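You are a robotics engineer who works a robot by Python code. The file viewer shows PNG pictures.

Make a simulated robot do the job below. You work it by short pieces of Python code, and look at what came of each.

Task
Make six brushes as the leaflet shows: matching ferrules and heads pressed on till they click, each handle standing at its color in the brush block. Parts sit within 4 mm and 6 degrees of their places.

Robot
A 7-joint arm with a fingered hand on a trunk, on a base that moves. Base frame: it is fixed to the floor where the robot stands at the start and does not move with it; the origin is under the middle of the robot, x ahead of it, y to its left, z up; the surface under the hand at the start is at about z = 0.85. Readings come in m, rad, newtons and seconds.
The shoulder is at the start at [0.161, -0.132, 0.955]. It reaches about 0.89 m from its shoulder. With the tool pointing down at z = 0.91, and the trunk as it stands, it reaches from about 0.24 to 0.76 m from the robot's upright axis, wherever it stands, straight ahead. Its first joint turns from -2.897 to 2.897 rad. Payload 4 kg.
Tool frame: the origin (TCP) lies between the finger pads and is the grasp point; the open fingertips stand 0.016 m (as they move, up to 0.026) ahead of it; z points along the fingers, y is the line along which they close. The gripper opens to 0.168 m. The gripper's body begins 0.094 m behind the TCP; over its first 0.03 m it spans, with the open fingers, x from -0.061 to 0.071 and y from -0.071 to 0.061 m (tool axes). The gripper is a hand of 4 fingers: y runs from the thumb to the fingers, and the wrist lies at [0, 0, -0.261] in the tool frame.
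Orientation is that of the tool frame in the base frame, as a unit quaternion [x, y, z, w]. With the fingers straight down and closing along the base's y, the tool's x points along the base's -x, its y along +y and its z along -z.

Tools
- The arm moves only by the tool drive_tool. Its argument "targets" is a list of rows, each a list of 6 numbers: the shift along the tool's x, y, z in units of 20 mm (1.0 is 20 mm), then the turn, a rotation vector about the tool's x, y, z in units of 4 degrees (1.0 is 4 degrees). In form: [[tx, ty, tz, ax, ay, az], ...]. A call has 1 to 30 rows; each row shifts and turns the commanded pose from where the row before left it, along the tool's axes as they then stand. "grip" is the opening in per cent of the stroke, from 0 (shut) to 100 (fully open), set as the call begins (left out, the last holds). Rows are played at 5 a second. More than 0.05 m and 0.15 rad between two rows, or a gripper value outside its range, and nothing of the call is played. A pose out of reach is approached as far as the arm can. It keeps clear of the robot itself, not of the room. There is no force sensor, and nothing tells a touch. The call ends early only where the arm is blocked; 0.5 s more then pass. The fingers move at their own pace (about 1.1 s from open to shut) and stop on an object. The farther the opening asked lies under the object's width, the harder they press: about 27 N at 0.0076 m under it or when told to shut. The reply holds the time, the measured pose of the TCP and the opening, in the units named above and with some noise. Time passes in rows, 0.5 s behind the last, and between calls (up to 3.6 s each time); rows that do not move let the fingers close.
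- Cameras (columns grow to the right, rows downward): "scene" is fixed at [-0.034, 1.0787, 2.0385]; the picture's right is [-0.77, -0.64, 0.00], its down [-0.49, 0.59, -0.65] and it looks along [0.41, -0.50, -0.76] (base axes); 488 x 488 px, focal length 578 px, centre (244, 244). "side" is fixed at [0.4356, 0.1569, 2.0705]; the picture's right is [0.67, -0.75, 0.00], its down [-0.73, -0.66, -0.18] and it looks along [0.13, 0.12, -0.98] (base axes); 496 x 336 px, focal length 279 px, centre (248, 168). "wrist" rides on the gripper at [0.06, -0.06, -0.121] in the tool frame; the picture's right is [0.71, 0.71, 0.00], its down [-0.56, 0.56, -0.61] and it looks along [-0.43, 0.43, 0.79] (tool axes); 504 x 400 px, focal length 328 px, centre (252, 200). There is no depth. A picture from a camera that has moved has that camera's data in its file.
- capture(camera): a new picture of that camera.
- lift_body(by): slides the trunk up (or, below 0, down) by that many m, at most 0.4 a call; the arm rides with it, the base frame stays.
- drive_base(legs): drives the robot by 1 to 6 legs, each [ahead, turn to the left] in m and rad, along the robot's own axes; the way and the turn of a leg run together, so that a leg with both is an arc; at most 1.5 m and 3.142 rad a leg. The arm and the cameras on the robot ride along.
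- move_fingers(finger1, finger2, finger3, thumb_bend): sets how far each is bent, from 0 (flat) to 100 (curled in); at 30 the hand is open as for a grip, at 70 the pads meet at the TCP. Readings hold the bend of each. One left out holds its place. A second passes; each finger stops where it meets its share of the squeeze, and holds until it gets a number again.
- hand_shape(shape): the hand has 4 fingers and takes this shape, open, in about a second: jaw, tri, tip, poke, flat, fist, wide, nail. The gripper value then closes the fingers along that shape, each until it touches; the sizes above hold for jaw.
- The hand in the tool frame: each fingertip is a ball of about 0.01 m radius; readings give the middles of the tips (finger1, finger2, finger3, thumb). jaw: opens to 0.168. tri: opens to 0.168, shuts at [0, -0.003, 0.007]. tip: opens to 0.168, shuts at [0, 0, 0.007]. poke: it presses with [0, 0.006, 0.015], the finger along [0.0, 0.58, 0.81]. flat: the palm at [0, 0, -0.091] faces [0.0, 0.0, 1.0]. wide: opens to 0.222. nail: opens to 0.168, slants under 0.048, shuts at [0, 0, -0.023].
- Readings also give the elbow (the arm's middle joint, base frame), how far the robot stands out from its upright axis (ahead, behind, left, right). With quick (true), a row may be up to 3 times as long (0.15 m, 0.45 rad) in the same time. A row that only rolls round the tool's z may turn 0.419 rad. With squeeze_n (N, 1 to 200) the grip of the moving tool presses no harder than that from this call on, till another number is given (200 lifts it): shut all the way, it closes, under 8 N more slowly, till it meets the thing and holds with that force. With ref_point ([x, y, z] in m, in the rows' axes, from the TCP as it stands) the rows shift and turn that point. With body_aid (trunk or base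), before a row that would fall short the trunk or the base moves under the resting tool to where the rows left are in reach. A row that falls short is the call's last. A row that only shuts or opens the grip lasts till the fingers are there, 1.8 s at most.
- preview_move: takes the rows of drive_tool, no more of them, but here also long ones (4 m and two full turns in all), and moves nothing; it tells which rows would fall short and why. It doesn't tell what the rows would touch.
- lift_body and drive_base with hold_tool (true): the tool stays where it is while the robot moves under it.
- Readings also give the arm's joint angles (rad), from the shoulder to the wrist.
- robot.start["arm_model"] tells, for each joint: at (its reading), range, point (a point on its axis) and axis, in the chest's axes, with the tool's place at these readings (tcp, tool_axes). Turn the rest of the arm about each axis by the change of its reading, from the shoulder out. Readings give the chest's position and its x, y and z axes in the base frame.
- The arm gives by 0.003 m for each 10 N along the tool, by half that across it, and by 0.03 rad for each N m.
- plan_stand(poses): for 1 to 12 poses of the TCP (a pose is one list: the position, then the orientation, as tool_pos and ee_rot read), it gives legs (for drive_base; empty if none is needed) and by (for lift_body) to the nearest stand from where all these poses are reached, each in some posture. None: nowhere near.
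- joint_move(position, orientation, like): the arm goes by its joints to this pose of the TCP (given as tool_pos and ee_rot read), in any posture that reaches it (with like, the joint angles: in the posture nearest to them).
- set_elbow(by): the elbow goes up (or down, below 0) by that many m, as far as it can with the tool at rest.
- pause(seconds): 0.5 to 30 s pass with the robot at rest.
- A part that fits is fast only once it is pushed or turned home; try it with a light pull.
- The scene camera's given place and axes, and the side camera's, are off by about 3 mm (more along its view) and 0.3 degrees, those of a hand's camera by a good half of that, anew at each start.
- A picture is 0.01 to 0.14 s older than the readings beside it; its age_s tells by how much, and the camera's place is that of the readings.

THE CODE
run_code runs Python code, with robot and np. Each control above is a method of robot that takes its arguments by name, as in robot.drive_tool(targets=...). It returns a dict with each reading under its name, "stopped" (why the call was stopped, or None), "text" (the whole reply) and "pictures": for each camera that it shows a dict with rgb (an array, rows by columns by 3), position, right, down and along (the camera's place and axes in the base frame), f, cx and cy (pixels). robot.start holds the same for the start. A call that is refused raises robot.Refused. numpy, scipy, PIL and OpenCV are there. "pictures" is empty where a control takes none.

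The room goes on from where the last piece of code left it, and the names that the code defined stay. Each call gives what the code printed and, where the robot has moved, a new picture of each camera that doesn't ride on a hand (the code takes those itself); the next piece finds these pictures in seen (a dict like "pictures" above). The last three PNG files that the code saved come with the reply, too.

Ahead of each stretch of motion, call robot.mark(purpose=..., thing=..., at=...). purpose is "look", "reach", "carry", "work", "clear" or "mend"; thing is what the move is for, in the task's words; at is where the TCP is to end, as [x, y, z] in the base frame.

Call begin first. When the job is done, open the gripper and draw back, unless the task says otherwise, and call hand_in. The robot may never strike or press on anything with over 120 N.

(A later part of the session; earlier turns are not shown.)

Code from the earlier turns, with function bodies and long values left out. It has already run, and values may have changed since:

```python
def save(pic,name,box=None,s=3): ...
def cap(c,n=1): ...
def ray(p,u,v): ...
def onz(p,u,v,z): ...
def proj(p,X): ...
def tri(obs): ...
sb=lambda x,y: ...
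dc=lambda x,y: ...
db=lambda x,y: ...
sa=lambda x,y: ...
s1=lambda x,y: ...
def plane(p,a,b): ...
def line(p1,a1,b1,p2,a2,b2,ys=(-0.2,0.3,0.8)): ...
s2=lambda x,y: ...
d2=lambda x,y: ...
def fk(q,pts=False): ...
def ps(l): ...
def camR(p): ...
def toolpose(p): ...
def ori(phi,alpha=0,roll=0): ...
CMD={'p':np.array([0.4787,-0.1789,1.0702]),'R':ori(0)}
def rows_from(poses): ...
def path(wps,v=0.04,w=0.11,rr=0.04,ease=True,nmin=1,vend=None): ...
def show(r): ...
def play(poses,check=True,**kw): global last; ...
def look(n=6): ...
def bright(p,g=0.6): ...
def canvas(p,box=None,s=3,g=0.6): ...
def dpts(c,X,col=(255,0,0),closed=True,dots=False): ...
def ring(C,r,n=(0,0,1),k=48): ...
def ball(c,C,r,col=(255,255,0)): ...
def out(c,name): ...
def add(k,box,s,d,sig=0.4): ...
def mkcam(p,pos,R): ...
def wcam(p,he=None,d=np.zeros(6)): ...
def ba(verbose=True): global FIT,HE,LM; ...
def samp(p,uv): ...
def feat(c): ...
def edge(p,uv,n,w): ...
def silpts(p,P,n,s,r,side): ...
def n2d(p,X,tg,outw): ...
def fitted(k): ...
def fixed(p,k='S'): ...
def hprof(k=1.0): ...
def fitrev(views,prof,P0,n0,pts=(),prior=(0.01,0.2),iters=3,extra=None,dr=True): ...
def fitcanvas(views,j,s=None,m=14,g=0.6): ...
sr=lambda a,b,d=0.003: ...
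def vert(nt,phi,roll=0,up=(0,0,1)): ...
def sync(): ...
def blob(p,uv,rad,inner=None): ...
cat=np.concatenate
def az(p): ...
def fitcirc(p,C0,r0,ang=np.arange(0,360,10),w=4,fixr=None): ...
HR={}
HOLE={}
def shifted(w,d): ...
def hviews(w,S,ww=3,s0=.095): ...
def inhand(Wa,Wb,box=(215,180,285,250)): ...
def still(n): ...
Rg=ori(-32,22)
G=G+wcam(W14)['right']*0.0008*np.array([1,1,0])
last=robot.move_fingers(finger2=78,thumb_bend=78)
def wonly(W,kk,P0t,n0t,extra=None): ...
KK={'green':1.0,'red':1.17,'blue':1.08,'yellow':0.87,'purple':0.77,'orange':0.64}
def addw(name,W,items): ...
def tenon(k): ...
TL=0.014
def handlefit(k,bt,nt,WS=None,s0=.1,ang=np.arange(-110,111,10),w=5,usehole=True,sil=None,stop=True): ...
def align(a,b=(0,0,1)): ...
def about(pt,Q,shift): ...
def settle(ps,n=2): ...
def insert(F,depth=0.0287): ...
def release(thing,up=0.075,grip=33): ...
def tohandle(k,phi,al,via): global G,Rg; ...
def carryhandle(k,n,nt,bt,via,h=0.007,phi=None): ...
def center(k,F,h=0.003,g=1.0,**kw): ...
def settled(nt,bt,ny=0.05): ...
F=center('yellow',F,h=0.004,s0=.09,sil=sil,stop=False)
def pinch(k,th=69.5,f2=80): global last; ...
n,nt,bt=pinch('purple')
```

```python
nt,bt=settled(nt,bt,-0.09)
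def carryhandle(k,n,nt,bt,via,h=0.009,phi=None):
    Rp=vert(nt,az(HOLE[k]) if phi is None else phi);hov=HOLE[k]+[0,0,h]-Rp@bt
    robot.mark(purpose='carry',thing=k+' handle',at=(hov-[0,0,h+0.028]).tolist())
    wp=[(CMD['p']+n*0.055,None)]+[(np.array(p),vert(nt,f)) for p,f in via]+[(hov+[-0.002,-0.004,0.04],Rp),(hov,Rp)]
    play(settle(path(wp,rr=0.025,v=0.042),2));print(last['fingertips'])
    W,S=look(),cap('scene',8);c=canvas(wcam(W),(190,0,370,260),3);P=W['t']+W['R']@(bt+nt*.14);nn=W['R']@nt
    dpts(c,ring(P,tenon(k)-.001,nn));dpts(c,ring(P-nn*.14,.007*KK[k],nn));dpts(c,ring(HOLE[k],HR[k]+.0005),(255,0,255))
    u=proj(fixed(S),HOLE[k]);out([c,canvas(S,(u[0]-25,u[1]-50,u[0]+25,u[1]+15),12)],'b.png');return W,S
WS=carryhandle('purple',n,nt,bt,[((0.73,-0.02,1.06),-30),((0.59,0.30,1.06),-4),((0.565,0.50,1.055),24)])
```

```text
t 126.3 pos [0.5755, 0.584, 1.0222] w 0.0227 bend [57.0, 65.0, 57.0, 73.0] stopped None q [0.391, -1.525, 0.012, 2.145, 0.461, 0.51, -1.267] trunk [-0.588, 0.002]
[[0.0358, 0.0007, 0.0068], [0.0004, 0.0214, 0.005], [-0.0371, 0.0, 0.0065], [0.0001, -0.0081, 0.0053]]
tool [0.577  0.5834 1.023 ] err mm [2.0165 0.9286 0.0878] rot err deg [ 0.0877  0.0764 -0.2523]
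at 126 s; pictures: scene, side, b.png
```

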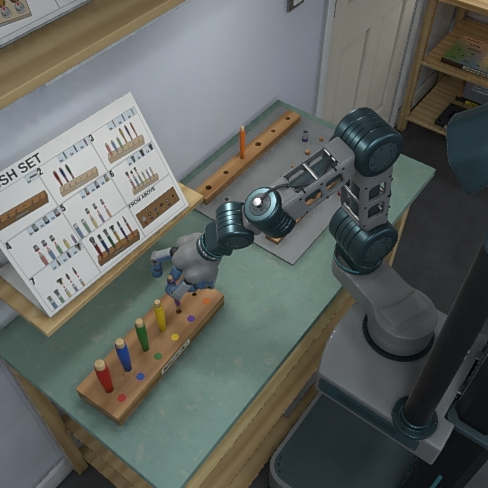

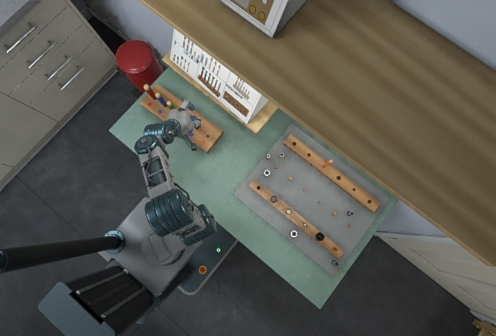

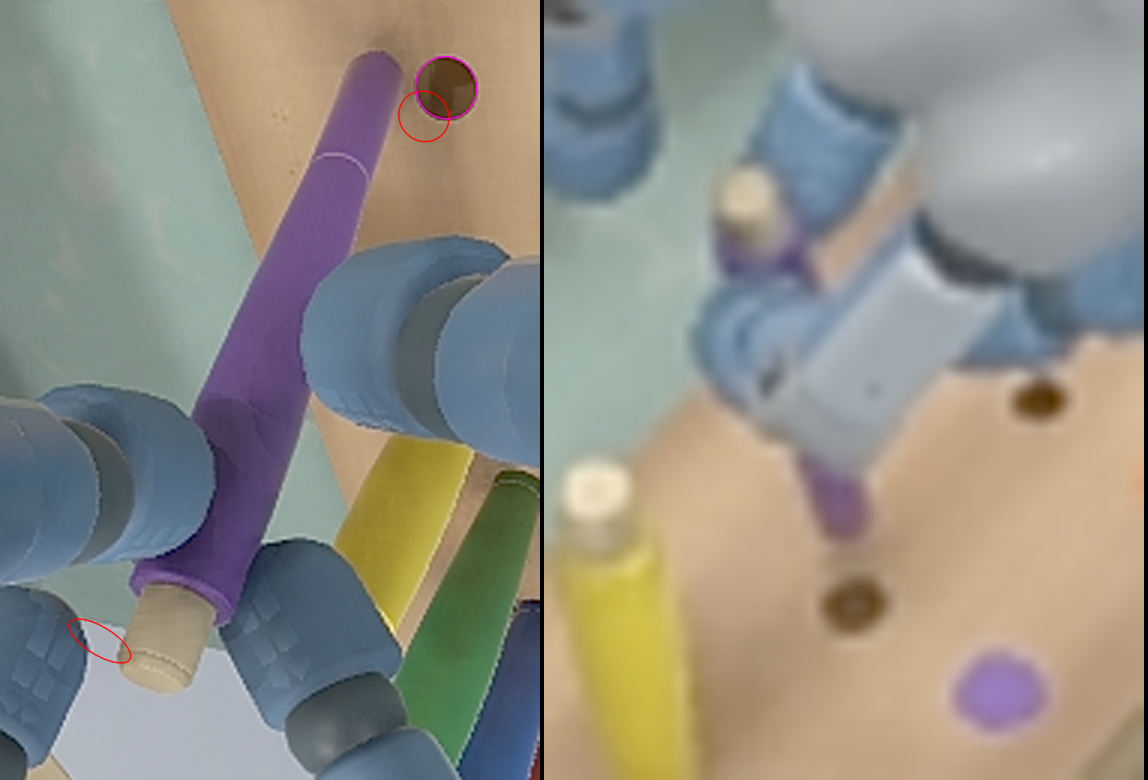

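```python
W,S=WS;wc=wcam(W);Sf=fixed(S);u=proj(Sf,HOLE['purple']);b0=np.array([int(u[0]-25),int(u[1]-50)])
T,r1=tri([(wc,190+156/3,676/3),(Sf,*(b0+[(745-544)/12,195/12]))]);Bt,r2=tri([(wc,190+376/3,76/3),(Sf,*(b0+[(843-544)/12,521/12]))]);print(T,Bt,r1,r2,np.linalg.norm(T-Bt))
nn=(T-Bt)/np.linalg.norm(T-Bt);nt=W['R'].T@nn;bt=W['R'].T@((T+Bt)/2-nn*.07-W['t']);print(nt,bt)
sil=[(cat([sr(.017,.022,.002),sr(.056,.134)]),1),(cat([sr(.018,.036,.002),sr(.098,.134)]),-1)]
F=handlefit('purple',bt,nt,WS,s0=.118,w=4,sil=sil,ang=np.arange(0,360,10));print(F['bt'],F['nt'])
```

```text
[0.5772 0.5938 1.039 ] [0.5895 0.5736 0.9026] [[-0.7, 0.1], [0.1, 0.1]] [[0.2, -0.1], [-0.0, -0.0]] 0.13843904523492584
[-0.532   0.0837 -0.8426] [ 0.0606 -0.0042  0.1061]
dot shift [-0.4247 -0.4352  0.    ] 8.94 0.05
hole [0.4392 0.2195 0.    ] 6.75 0.05
fit P [0.5774 0.5935 1.0404] n [-0.0886  0.1405  0.9861] lean deg 9.6 sd mm [0.21 0.29 0.19] sd deg [0.08 0.12] dr [ 0.42 -0.63] med px [0.25 0.24]
bottom-hole mm [10.6819 -8.4172 10.0631]
[ 0.0598 -0.0039  0.1059] [-0.5302  0.0788 -0.8442]
at 126 s; pictures: a.png
```

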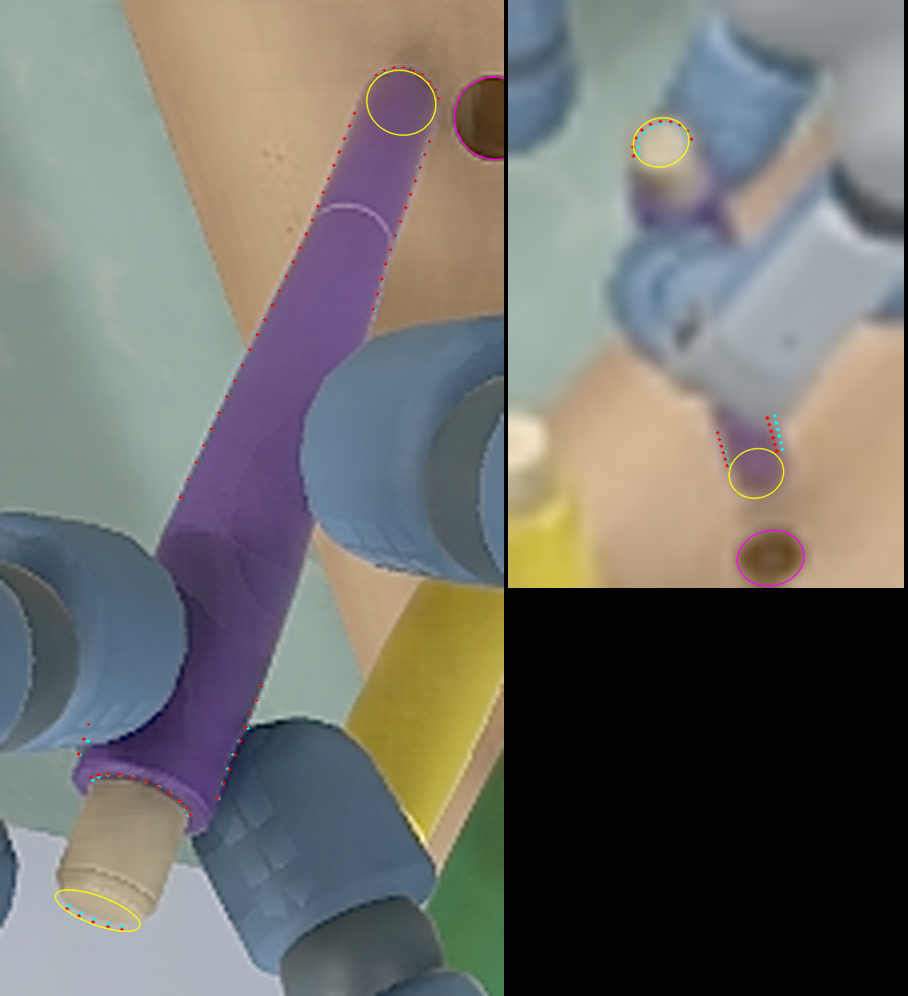

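```python
F=center('purple',F,h=0.0045,s0=.105,sil=sil)
```

```text
t 127.9 pos [0.576, 0.575, 1.0177] w 0.0227 bend [57.0, 65.0, 57.0, 73.0] stopped None q [0.506, -1.459, -0.016, 2.175, 0.206, 0.438, -1.22] trunk [-0.588, 0.002]
tool [0.5753 0.575  1.0188] err mm [0.2551 1.1897 0.6224] rot err deg [-0.2837 -0.0684  0.0546]
dot shift [ 1.0129 -0.7526  0.    ] 8.95 0.07
hole [0.5073 0.2052 0.    ] 6.66 0.1
fit P [0.5787 0.5823 1.0375] n [-0.0021  0.009   1.    ] lean deg 0.5 sd mm [0.19 0.31 0.17] sd deg [0.08 0.13] dr [ 0.4  -0.13] med px [0.19 0.2 ]
bottom-hole mm [-0.1383 -1.2532  5.1866]
[ 0.0601 -0.0041  0.1055] [-0.5321  0.0807 -0.8428]
at 128 s; pictures: scene, side, a.png
```

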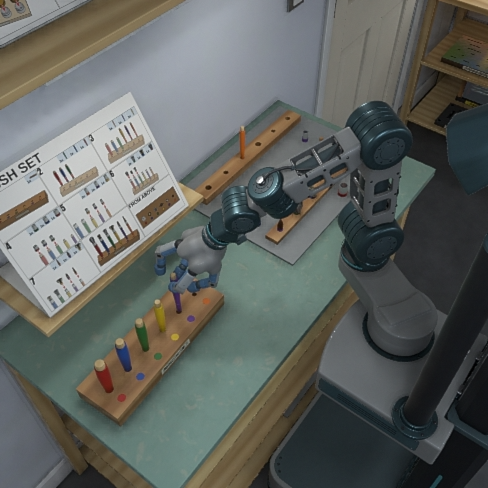

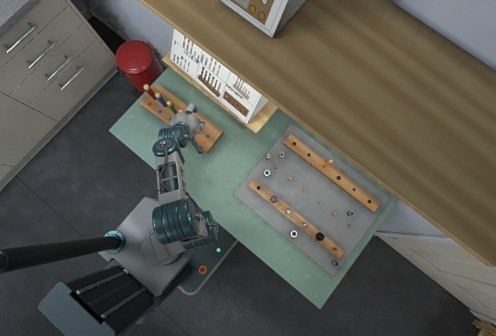

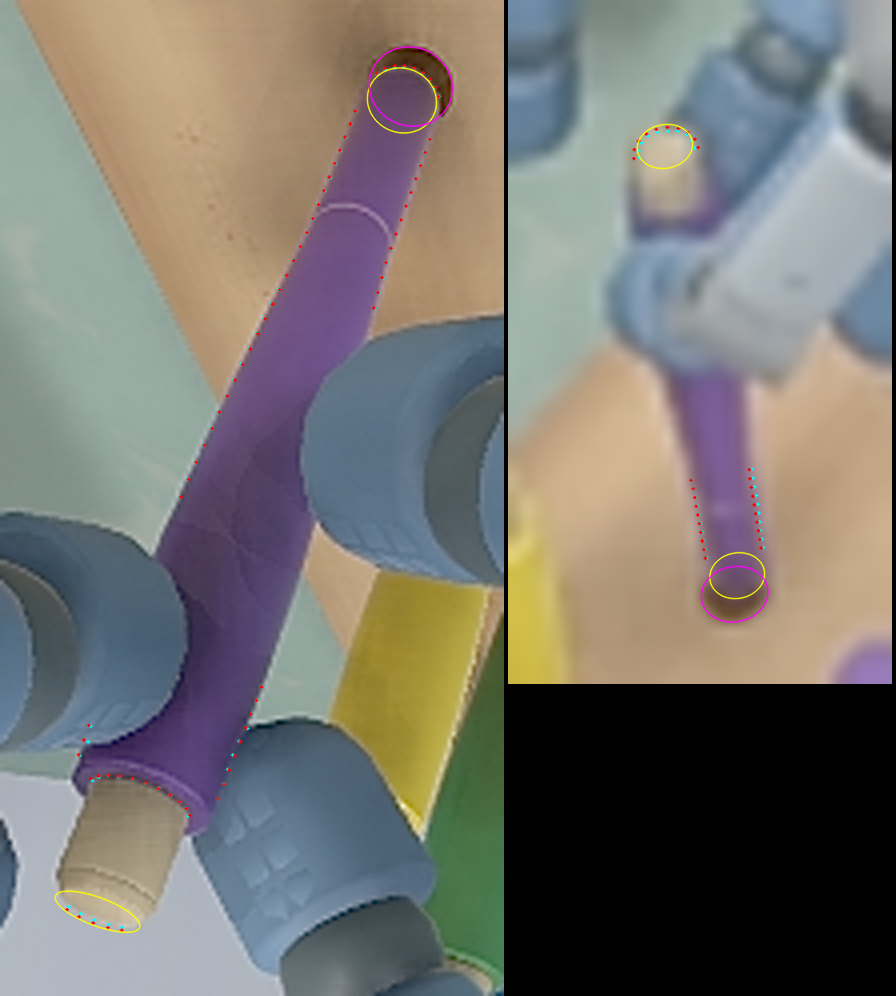

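```python
def insert(F,depth=0.029):
    e=F['e'];p1=CMD['p']-[e[0],e[1],max(e[2]-0.002,0.0005)];p2=CMD['p']-[e[0],e[1],e[2]+depth]
    play([(p1,CMD['R'].copy())]+[(p1+(p2-p1)*t,CMD['R'].copy()) for t in(0.04,0.12,0.26,0.48,0.72,0.9,1)])
    W=look();print('slip px',inhand(F['W'],W),last['fingertips'])
    out([canvas(F['W'],(215,5,350,245),4),canvas(W,(215,5,350,245),4)],'a.png');return W
W28=insert(F)
```

```text
t 129.7 pos [0.5764, 0.5774, 0.9851] w 0.0227 bend [57.0, 65.0, 57.0, 74.0] stopped None q [0.503, -1.454, 0.054, 2.227, 0.195, 0.318, -1.194] trunk [-0.588, 0.002]
tool [0.5772 0.5762 0.9857] err mm [1.9651 1.105  1.7056] rot err deg [-0.1736  0.0369 -0.08  ]
slip px [0.17 0.64] [[0.0358, 0.0007, 0.0068], [0.0004, 0.0214, 0.005], [-0.0371, 0.0, 0.0065], [0.0, -0.0067, 0.0049]]
at 130 s; pictures: scene, side, a.png
```

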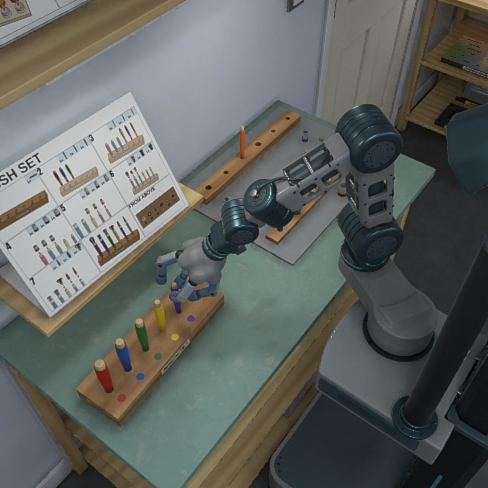

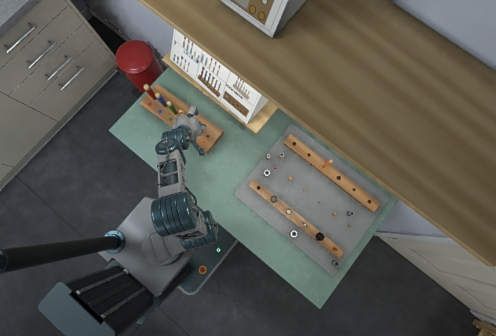

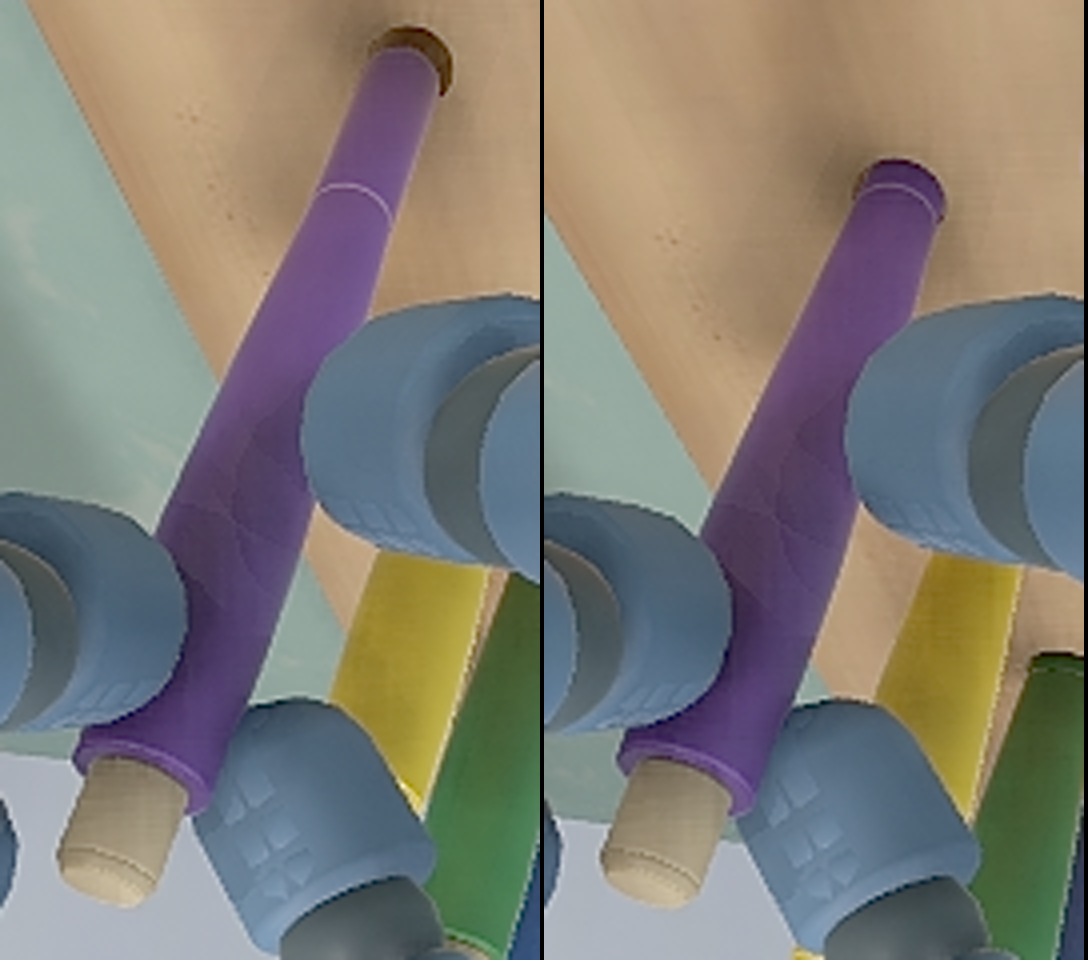

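```python
release('purple handle');W29=look()
def tohandle(k,phi,al,via,oy=0.003):
    global Rg,G
    Rg=ori(phi,al);Cg=np.array([*LM['T'+k][:2],0.974]);G=Cg-Rg[:,2]*0.007-Rg[:,1]*oy;pre=G+[0,0,0.058]
    robot.mark(purpose='reach',thing=k+' handle',at=G.tolist())
    d=np.array([np.cos(np.radians(phi)),np.sin(np.radians(phi)),0])
    play(settle(path(via+[(pre-0.035*d+[0,0,0.028],Rg),(pre,Rg)],rr=0.05),1))
    W=look();c=canvas(wcam(W),(150,0,400,200),4);g=LM['T'+k]
    dpts(c,ring(g,tenon(k)-.001));dpts(c,ring(g-[0,0,TL],0.0104*KK[k]));dpts(c,ring([*g[:2],0.8853],HR[k]+.0005));out(c,'a.png');return W
W30=tohandle('orange',-24,19,[([0.585,0.31,1.075],ori(-2,24))],0.002)
```

```text
t 131.6 pos [0.5748, 0.5753, 1.0586] w 0.0557 bend [57.0, 57.0, 56.0, 57.0] stopped None q [0.478, -1.435, -0.091, 2.101, 0.225, 0.583, -1.255] trunk [-0.588, 0.002]
tool [0.5773 0.5752 1.0606] err mm [2.1178 0.1416 1.6646] rot err deg [-0.1044  0.0191  0.054 ]
t 136.0 pos [0.8137, 0.057, 1.0382] w 0.0557 bend [57.0, 57.0, 56.0, 57.0] stopped None q [0.784, -0.492, 0.702, 0.983, 0.129, 1.129, -1.524] trunk [-0.588, 0.002]
tool [0.8126 0.0567 1.0404] err mm [-0.6562 -0.5063  1.7556] rot err deg [ 0.1205 -0.0086 -0.114 ]
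at 136 s; pictures: scene, side, a.png
```

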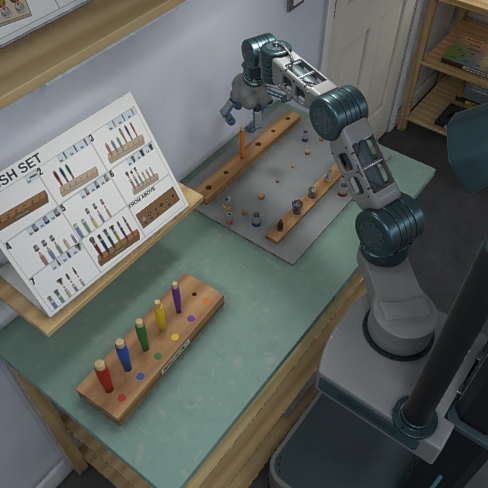

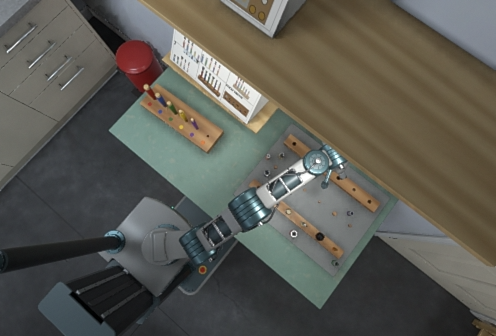

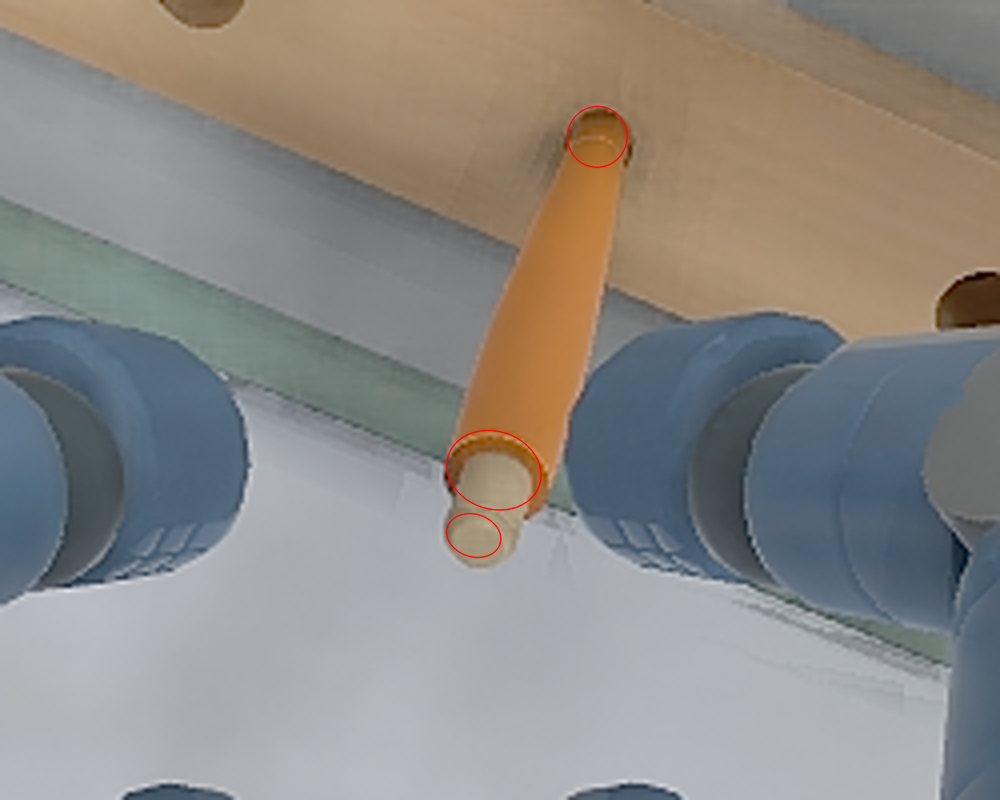

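```python
KK['orange']=0.67
n,nt,bt=pinch('orange',78,78)
```

```text
t 137.5 pos [0.8112, 0.058, 0.9815] w 0.0557 bend [57.0, 57.0, 56.0, 57.0] stopped None q [0.826, -0.545, 0.737, 1.122, 0.101, 0.955, -1.48] trunk [-0.588, 0.002]
tool [0.8126 0.0577 0.9823] err mm [-0.6756  0.4365  1.7208] rot err deg [ 0.1166  0.0595 -0.0891]
t 138.7 pos [0.8114, 0.0579, 0.9817] w 0.0232 bend [57.0, 66.0, 56.0, 69.0] stopped None q [0.826, -0.545, 0.737, 1.122, 0.101, 0.956, -1.48] trunk [-0.588, 0.002]
[[0.0372, -0.0004, 0.0055], [0.0005, 0.0205, 0.0046], [-0.0388, -0.0006, 0.0065], [0.0002, -0.0083, 0.0041]]
tool [0.8128 0.0577 0.9825] err mm [-0.4592  0.4234  1.8382] rot err deg [ 0.1137  0.0502 -0.0933]
fit P [0.8156 0.0588 1.0009] n [-0.0057 -0.0004  1.    ] lean deg 0.3 sd mm [0.82 0.14 0.59] sd deg [0.5 0.1] dr [0.31] med px [0.1]
fit P [0.8185 0.0593 1.0013] n [0.021  0.0074 0.9998] lean deg 1.3 sd mm [1.1  0.18 0.8 ] sd deg [0.62 0.12] dr [0.37] med px [0.14]
n [0.0267 0.0077 0.9996] nt [-0.344   0.0194 -0.9388] bt [0.0375 0.0014 0.1157] grip point [-0.0013  0.0036  0.0096]
at 139 s; pictures: scene, side, a.png
```

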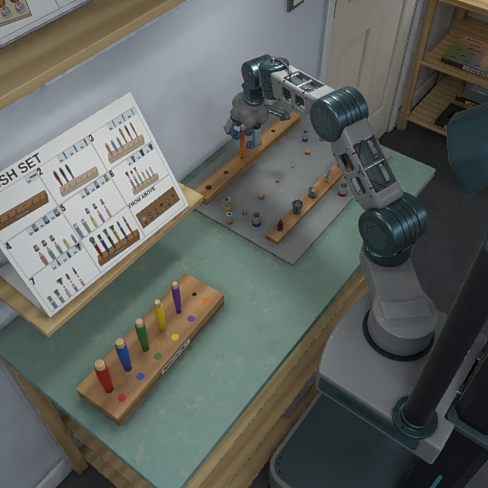

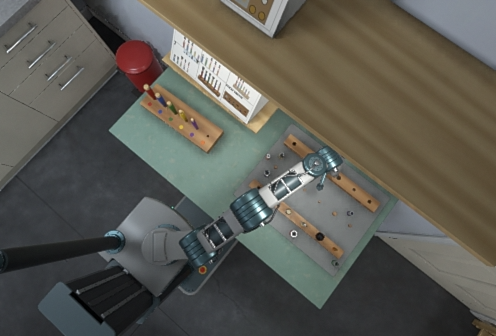

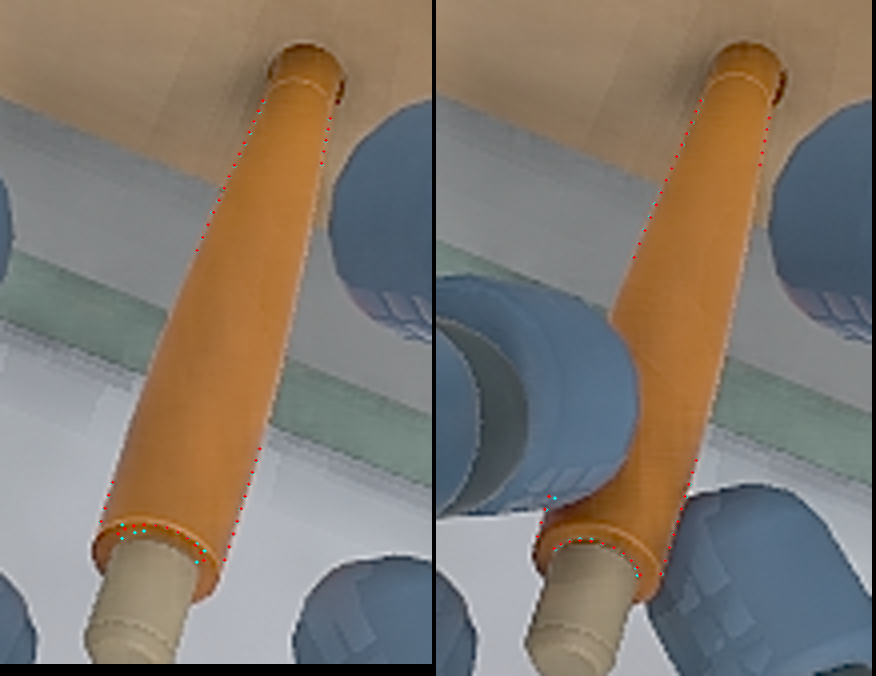

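```python
n=np.array([0.003,0.008,1]);nt=np.array([-0.327,0.05,-0.944]);nt/=np.linalg.norm(nt);bt=np.array([-0.0005,0.0048,0.009])-nt*.113
WS=carryhandle('orange',n,nt,bt,[((0.72,0.12,1.06),-20),((0.60,0.33,1.06),0)],h=0.008)
sil=[(cat([sr(.017,.022,.002),sr(.066,.134)]),1),(cat([sr(.018,.036,.002),sr(.07,.134)]),-1)]
F=handlefit('orange',bt,nt,WS,s0=.1,w=6,sil=sil,stop=False);print(F['bt'],F['nt'])
```

```text
t 142.9 pos [0.584, 0.5185, 1.02] w 0.0234 bend [57.0, 68.0, 56.0, 77.0] stopped None q [0.66, -1.449, 0.087, 1.95, 0.131, 0.775, -1.244] trunk [-0.588, 0.002]
[[0.0372, -0.0004, 0.0055], [-0.0001, 0.0159, 0.004], [-0.0388, -0.0006, 0.0065], [-0.0002, 0.0008, 0.0001]]
tool [0.5843 0.517  1.0214] err mm [0.6672 0.7593 0.0154] rot err deg [ 0.0635 -0.1078 -0.04  ]
dot shift [ 0.5533 -0.2883  0.    ] 8.92 0.04
hole [0.4672 0.334  0.    ] 5.91 0.06
fit P [0.5774 0.5111 1.0536] n [-0.0528 -0.05    0.9973] lean deg 4.2 sd mm [0.34 0.56 0.39] sd deg [0.13 0.2 ] dr [-1.2  -1.08] med px [0.8  0.34]
bottom-hole mm [ 0.0355 -4.2634 21.6684]
[ 0.0355 -0.0042  0.1013] [-0.2639  0.0253 -0.9642]
at 143 s; pictures: scene, side, b.png, a.png
```

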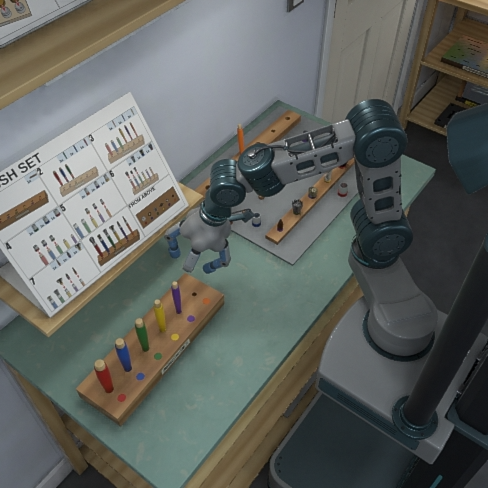

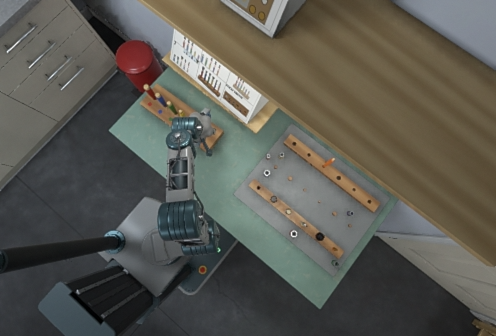

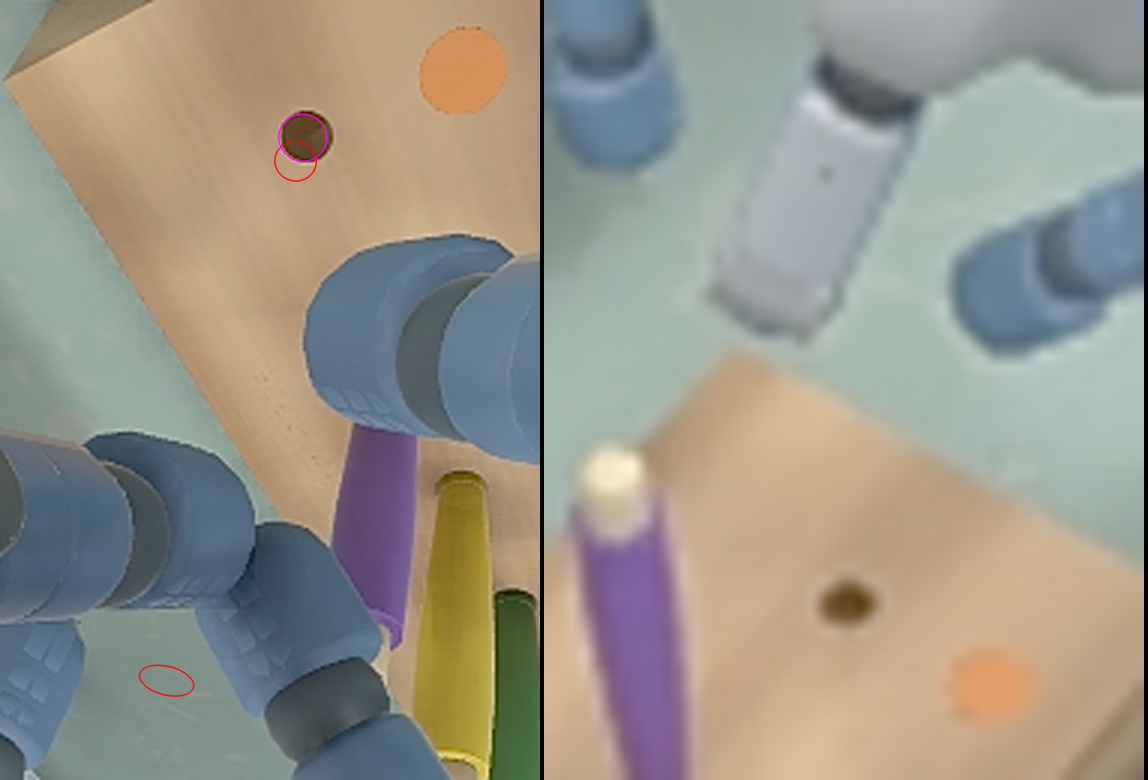

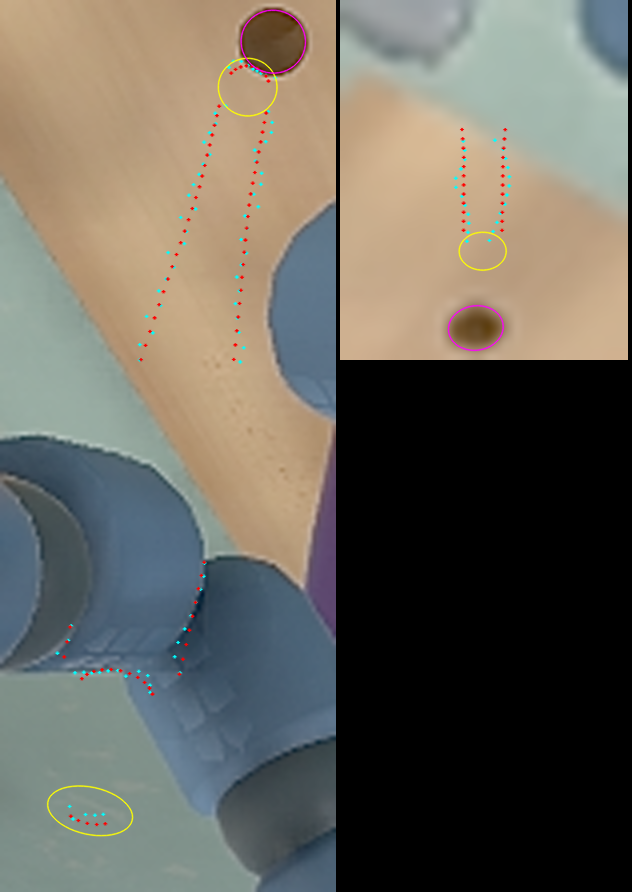

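```python
S=cap('scene',12);D=cap('side',12)
out([canvas(S,(225,112,260,168),14),canvas(D,(312,148,344,176),22)],'a.png')
print(proj(fixed(S),LM['Torange']),proj(fixed(D,'D'),LM['Torange']))
```

```text
[242.4691 127.1447] [331.1365 161.1039]
at 143 s; pictures: a.png
```

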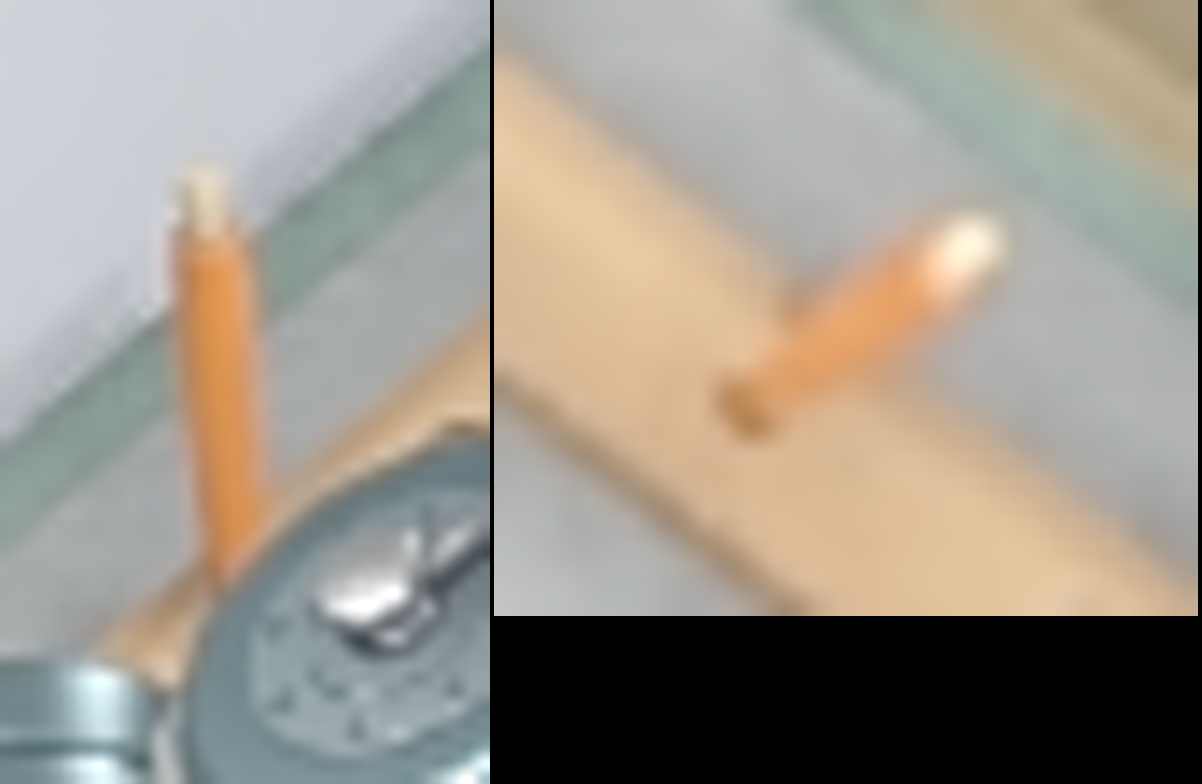

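```python
To,r=tri([(fixed(S),225+205/14,112+190/14),(fixed(D,'D'),312+(968-494)/22,148+242/22)]);print(To,r,To-LM['Torange'])
Rg=ori(-23,14);Cg=np.array([*LM['Torange'][:2],0.973])+np.array([1,1,0])*(To-LM['Torange'])*0.2;G=Cg-Rg[:,2]*0.007;pre=G+[0,0,0.052]
robot.mark(purpose='mend',thing='orange handle',at=G.tolist())
play(settle(path([([0.59,0.33,1.06],ori(0,17)),(pre+[-0.03,0.015,0.02],Rg),(pre,Rg)],rr=0.05),1),grip=37)
W=look();c=canvas(wcam(W),(150,0,400,200),4);dpts(c,ring(To,0.004));dpts(c,ring([*LM['Torange'][:2],0.8853],0.0058));out(c,'a.png')
```

```text
[0.8293 0.0559 0.9988] [[-0.2, -0.1], [-0.0, 0.1]] [ 0.0131 -0.0023 -0.002 ]
t 146.6 pos [0.8166, 0.0585, 1.0311] w 0.0624 bend [55.0, 55.0, 55.0, 55.0] stopped None q [0.707, -0.384, 0.819, 0.785, 0.106, 1.293, -1.553] trunk [-0.588, 0.002]
tool [0.8159 0.059  1.0322] err mm [-1.3746  0.5942  0.3758] rot err deg [-0.034  -0.1635 -0.0471]
at 147 s; pictures: scene, side, a.png
```

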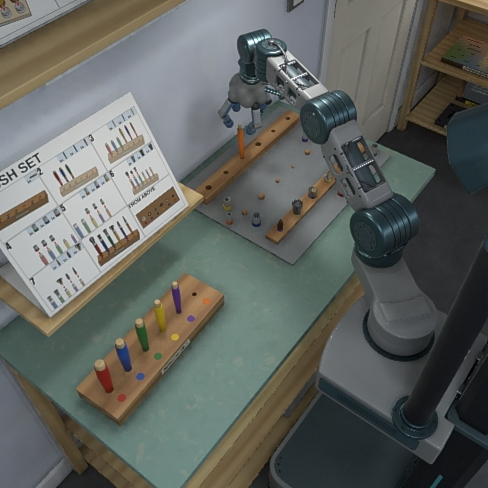

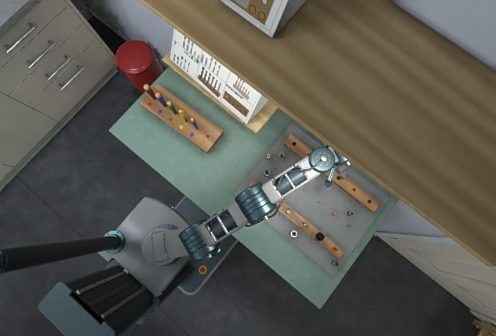

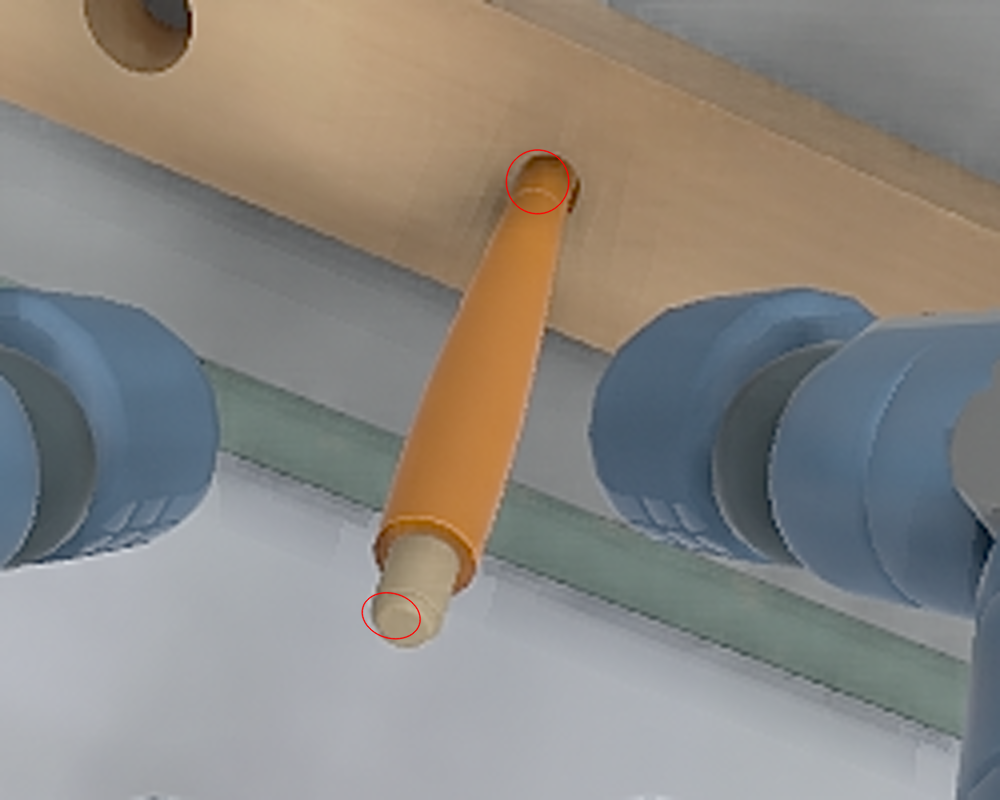

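```python
play(settle(path([(G+[0.001,0,0],Rg)],v=0.02),1))
Wa=look()
play(still(4),grip=4,squeeze_n=18);print(last['fingertips'])
Wb=look();out([canvas(Wa,(170,20,350,270),3),canvas(Wb,(170,20,350,270),3)],'a.png')
```

```text
t 148.2 pos [0.8171, 0.0574, 0.9788] w 0.0624 bend [55.0, 55.0, 55.0, 55.0] stopped None q [0.761, -0.452, 0.836, 0.935, 0.077, 1.124, -1.508] trunk [-0.588, 0.002]
tool [0.8172 0.0579 0.9812] err mm [-1.0099 -0.4419  1.4393] rot err deg [-0.0219 -0.3051 -0.0787]
t 150.2 pos [0.8169, 0.0574, 0.9788] w 0.0117 bend [68.0, 67.0, 68.0, 68.0] stopped None q [0.761, -0.452, 0.836, 0.934, 0.077, 1.126, -1.508] trunk [-0.588, 0.002]
[[0.0141, 0.0003, 0.0053], [0.0001, 0.0163, 0.0059], [-0.0155, 0.0001, 0.0061], [0.0, -0.0119, 0.0062]]
tool [0.8171 0.0579 0.9813] err mm [-1.1566 -0.4543  1.507 ] rot err deg [ 0.0165 -0.2251 -0.0684]
at 150 s; pictures: scene, side, a.png
```

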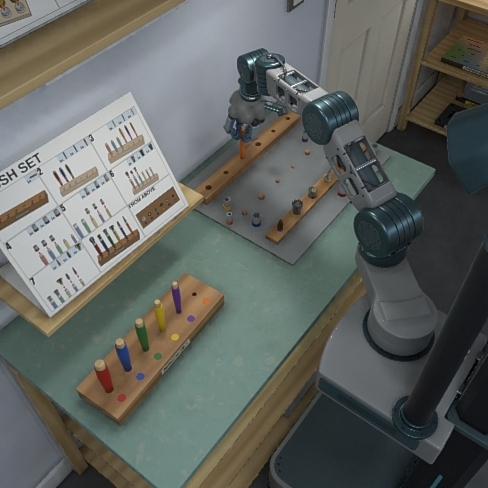

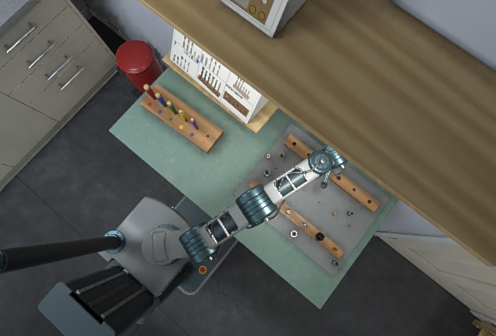

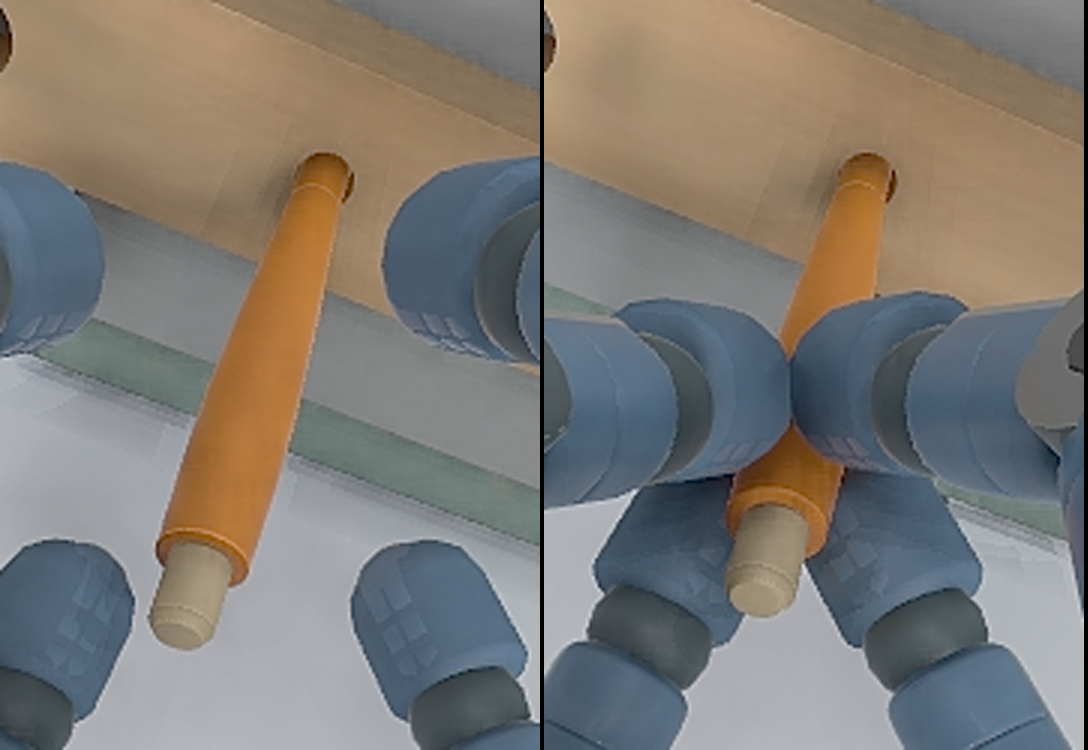

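```python
robot.mark(purpose='carry',thing='orange handle',at=(HOLE['orange']+[0,0,0.09]).tolist())
play(path([(CMD['p']+[0,0,0.03],None),(CMD['p']+[-0.012,0.006,0.055],None)],v=0.02,rr=0.008));print(last['fingertips'])
W=look();S=cap('scene',8);u=proj(fixed(S),W['t'])
out([canvas(W,(170,20,350,270),3),canvas(S,(u[0]-22,u[1]-18,u[0]+22,u[1]+44),12)],'a.png');print(int(u[0]-22),int(u[1]-18))
```

```text
t 151.9 pos [0.8062, 0.0648, 1.0335] w 0.0118 bend [68.0, 67.0, 68.0, 68.0] stopped None q [0.764, -0.469, 0.761, 0.869, 0.12, 1.262, -1.541] trunk [-0.588, 0.002]
[[0.0141, 0.0003, 0.0053], [0.0001, 0.0163, 0.0059], [-0.0147, -0.0004, 0.0049], [0.0, -0.0119, 0.0062]]
tool [0.8058 0.0649 1.0359] err mm [-0.4207  0.5294  1.138 ] rot err deg [ 0.0139 -0.1879 -0.0748]
221 101
at 152 s; pictures: scene, side, a.png
```

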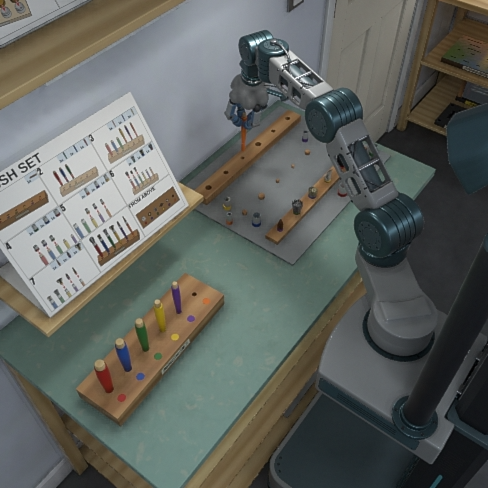

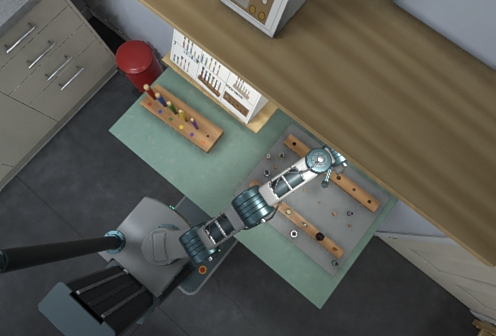

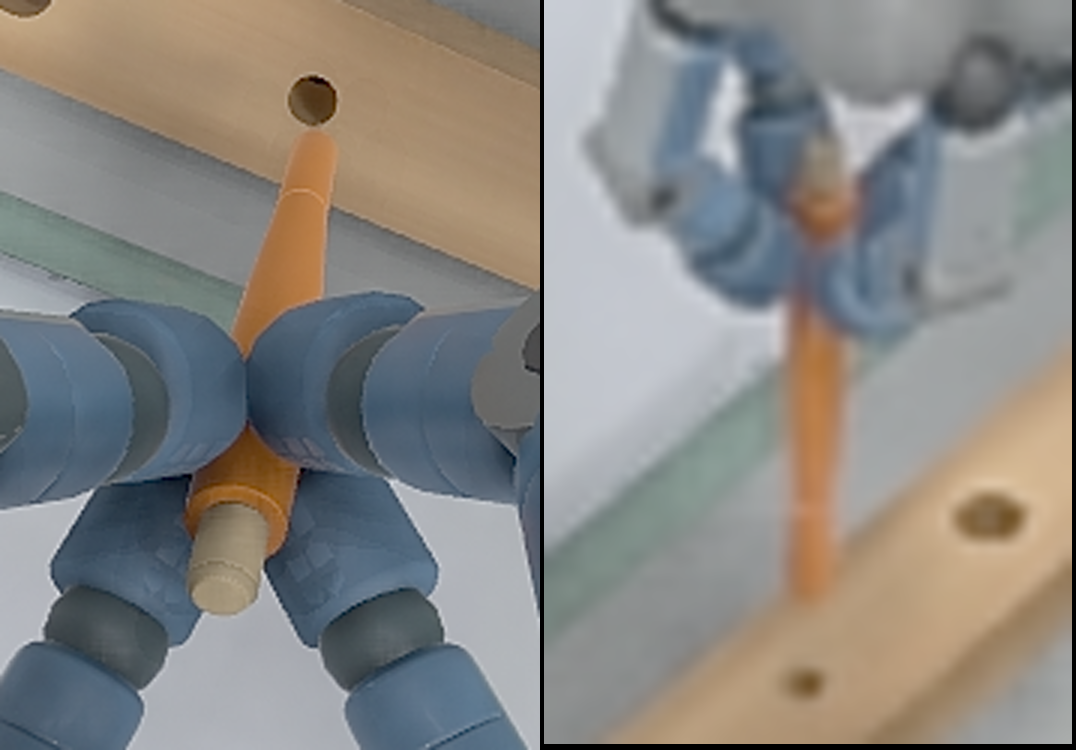

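```python
wc=wcam(W);Sf=fixed(S);b0=np.array([221,101])
T,r1=tri([(wc,170+220/3,20+598/3),(Sf,*(b0+[(823-544)/12,148/12]))]);Bt,r2=tri([(wc,170+314/3,20+148/3),(Sf,*(b0+[(810-544)/12,586/12]))]);print(T,Bt,r1,r2,np.linalg.norm(T-Bt))
nn=(T-Bt)/np.linalg.norm(T-Bt);nt=W['R'].T@nn;bt=W['R'].T@((T+Bt)/2-nn*.07-W['t']);print(nt,bt,bt+nt*.113)
k='orange';Rp=vert(nt,az(HOLE[k]));hov=HOLE[k]+[0,0,0.008]-Rp@bt
play(settle(path([([0.72,0.13,1.06],vert(nt,-19)),([0.585,0.33,1.06],vert(nt,0)),(hov+[-0.002,-0.01,0.035],Rp),(hov,Rp)],rr=0.025,v=0.04),2));print(last['fingertips'])
sil=[(cat([sr(.016,.02,.002),sr(.074,.134)]),1),(cat([sr(.016,.02,.002),sr(.084,.134)]),-1)]
F=handlefit('orange',bt,nt,None,s0=.1,w=6,sil=sil,stop=False);print(F['bt'],F['nt'])
u=proj(fixed(F['S']),HOLE[k]);out([canvas(F['W'],(170,20,350,270),3),canvas(F['S'],(u[0]-25,u[1]-50,u[0]+25,u[1]+15),12)],'b.png')
```

```text
[0.8037 0.0649 1.0582] [0.8098 0.0625 0.9229] [[-0.3, 0.5], [0.0, 0.1]] [[-0.2, 1.0], [0.2, 0.1]] 0.13543705605769224
[-0.1971  0.0003 -0.9804] [ 0.0236 -0.0008  0.1129] [ 0.0013 -0.0008  0.0022]
t 155.9 pos [0.5888, 0.5233, 1.0162] w 0.0117 bend [68.0, 67.0, 68.0, 68.0] stopped None q [0.56, -1.34, 0.171, 1.82, 0.136, 0.962, -1.271] trunk [-0.588, 0.002]
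[[0.0141, 0.0003, 0.0053], [0.0001, 0.0163, 0.0059], [-0.0136, 0.0, 0.0051], [0.0, -0.0119, 0.0062]]
tool [0.5882 0.5244 1.0167] err mm [2.938  0.9013 1.0611] rot err deg [ 0.2642 -0.1168 -0.4507]
dot shift [-1.0527 -1.0676  0.    ] 8.92 0.03
hole [0.4108 0.3587 0.    ] 5.99 0.06
fit P [0.5867 0.5228 1.0391] n [-0.031  -0.0231  0.9993] lean deg 2.2 sd mm [0.22 0.34 0.37] sd deg [0.08 0.12] dr [0.45 0.09] med px [0.16 0.08]
bottom-hole mm [6.2624 3.65   6.9547]
[0.0195 0.0004 0.1159] [-0.1638 -0.0054 -0.9865]
at 156 s; pictures: scene, side, a.png, b.png
```

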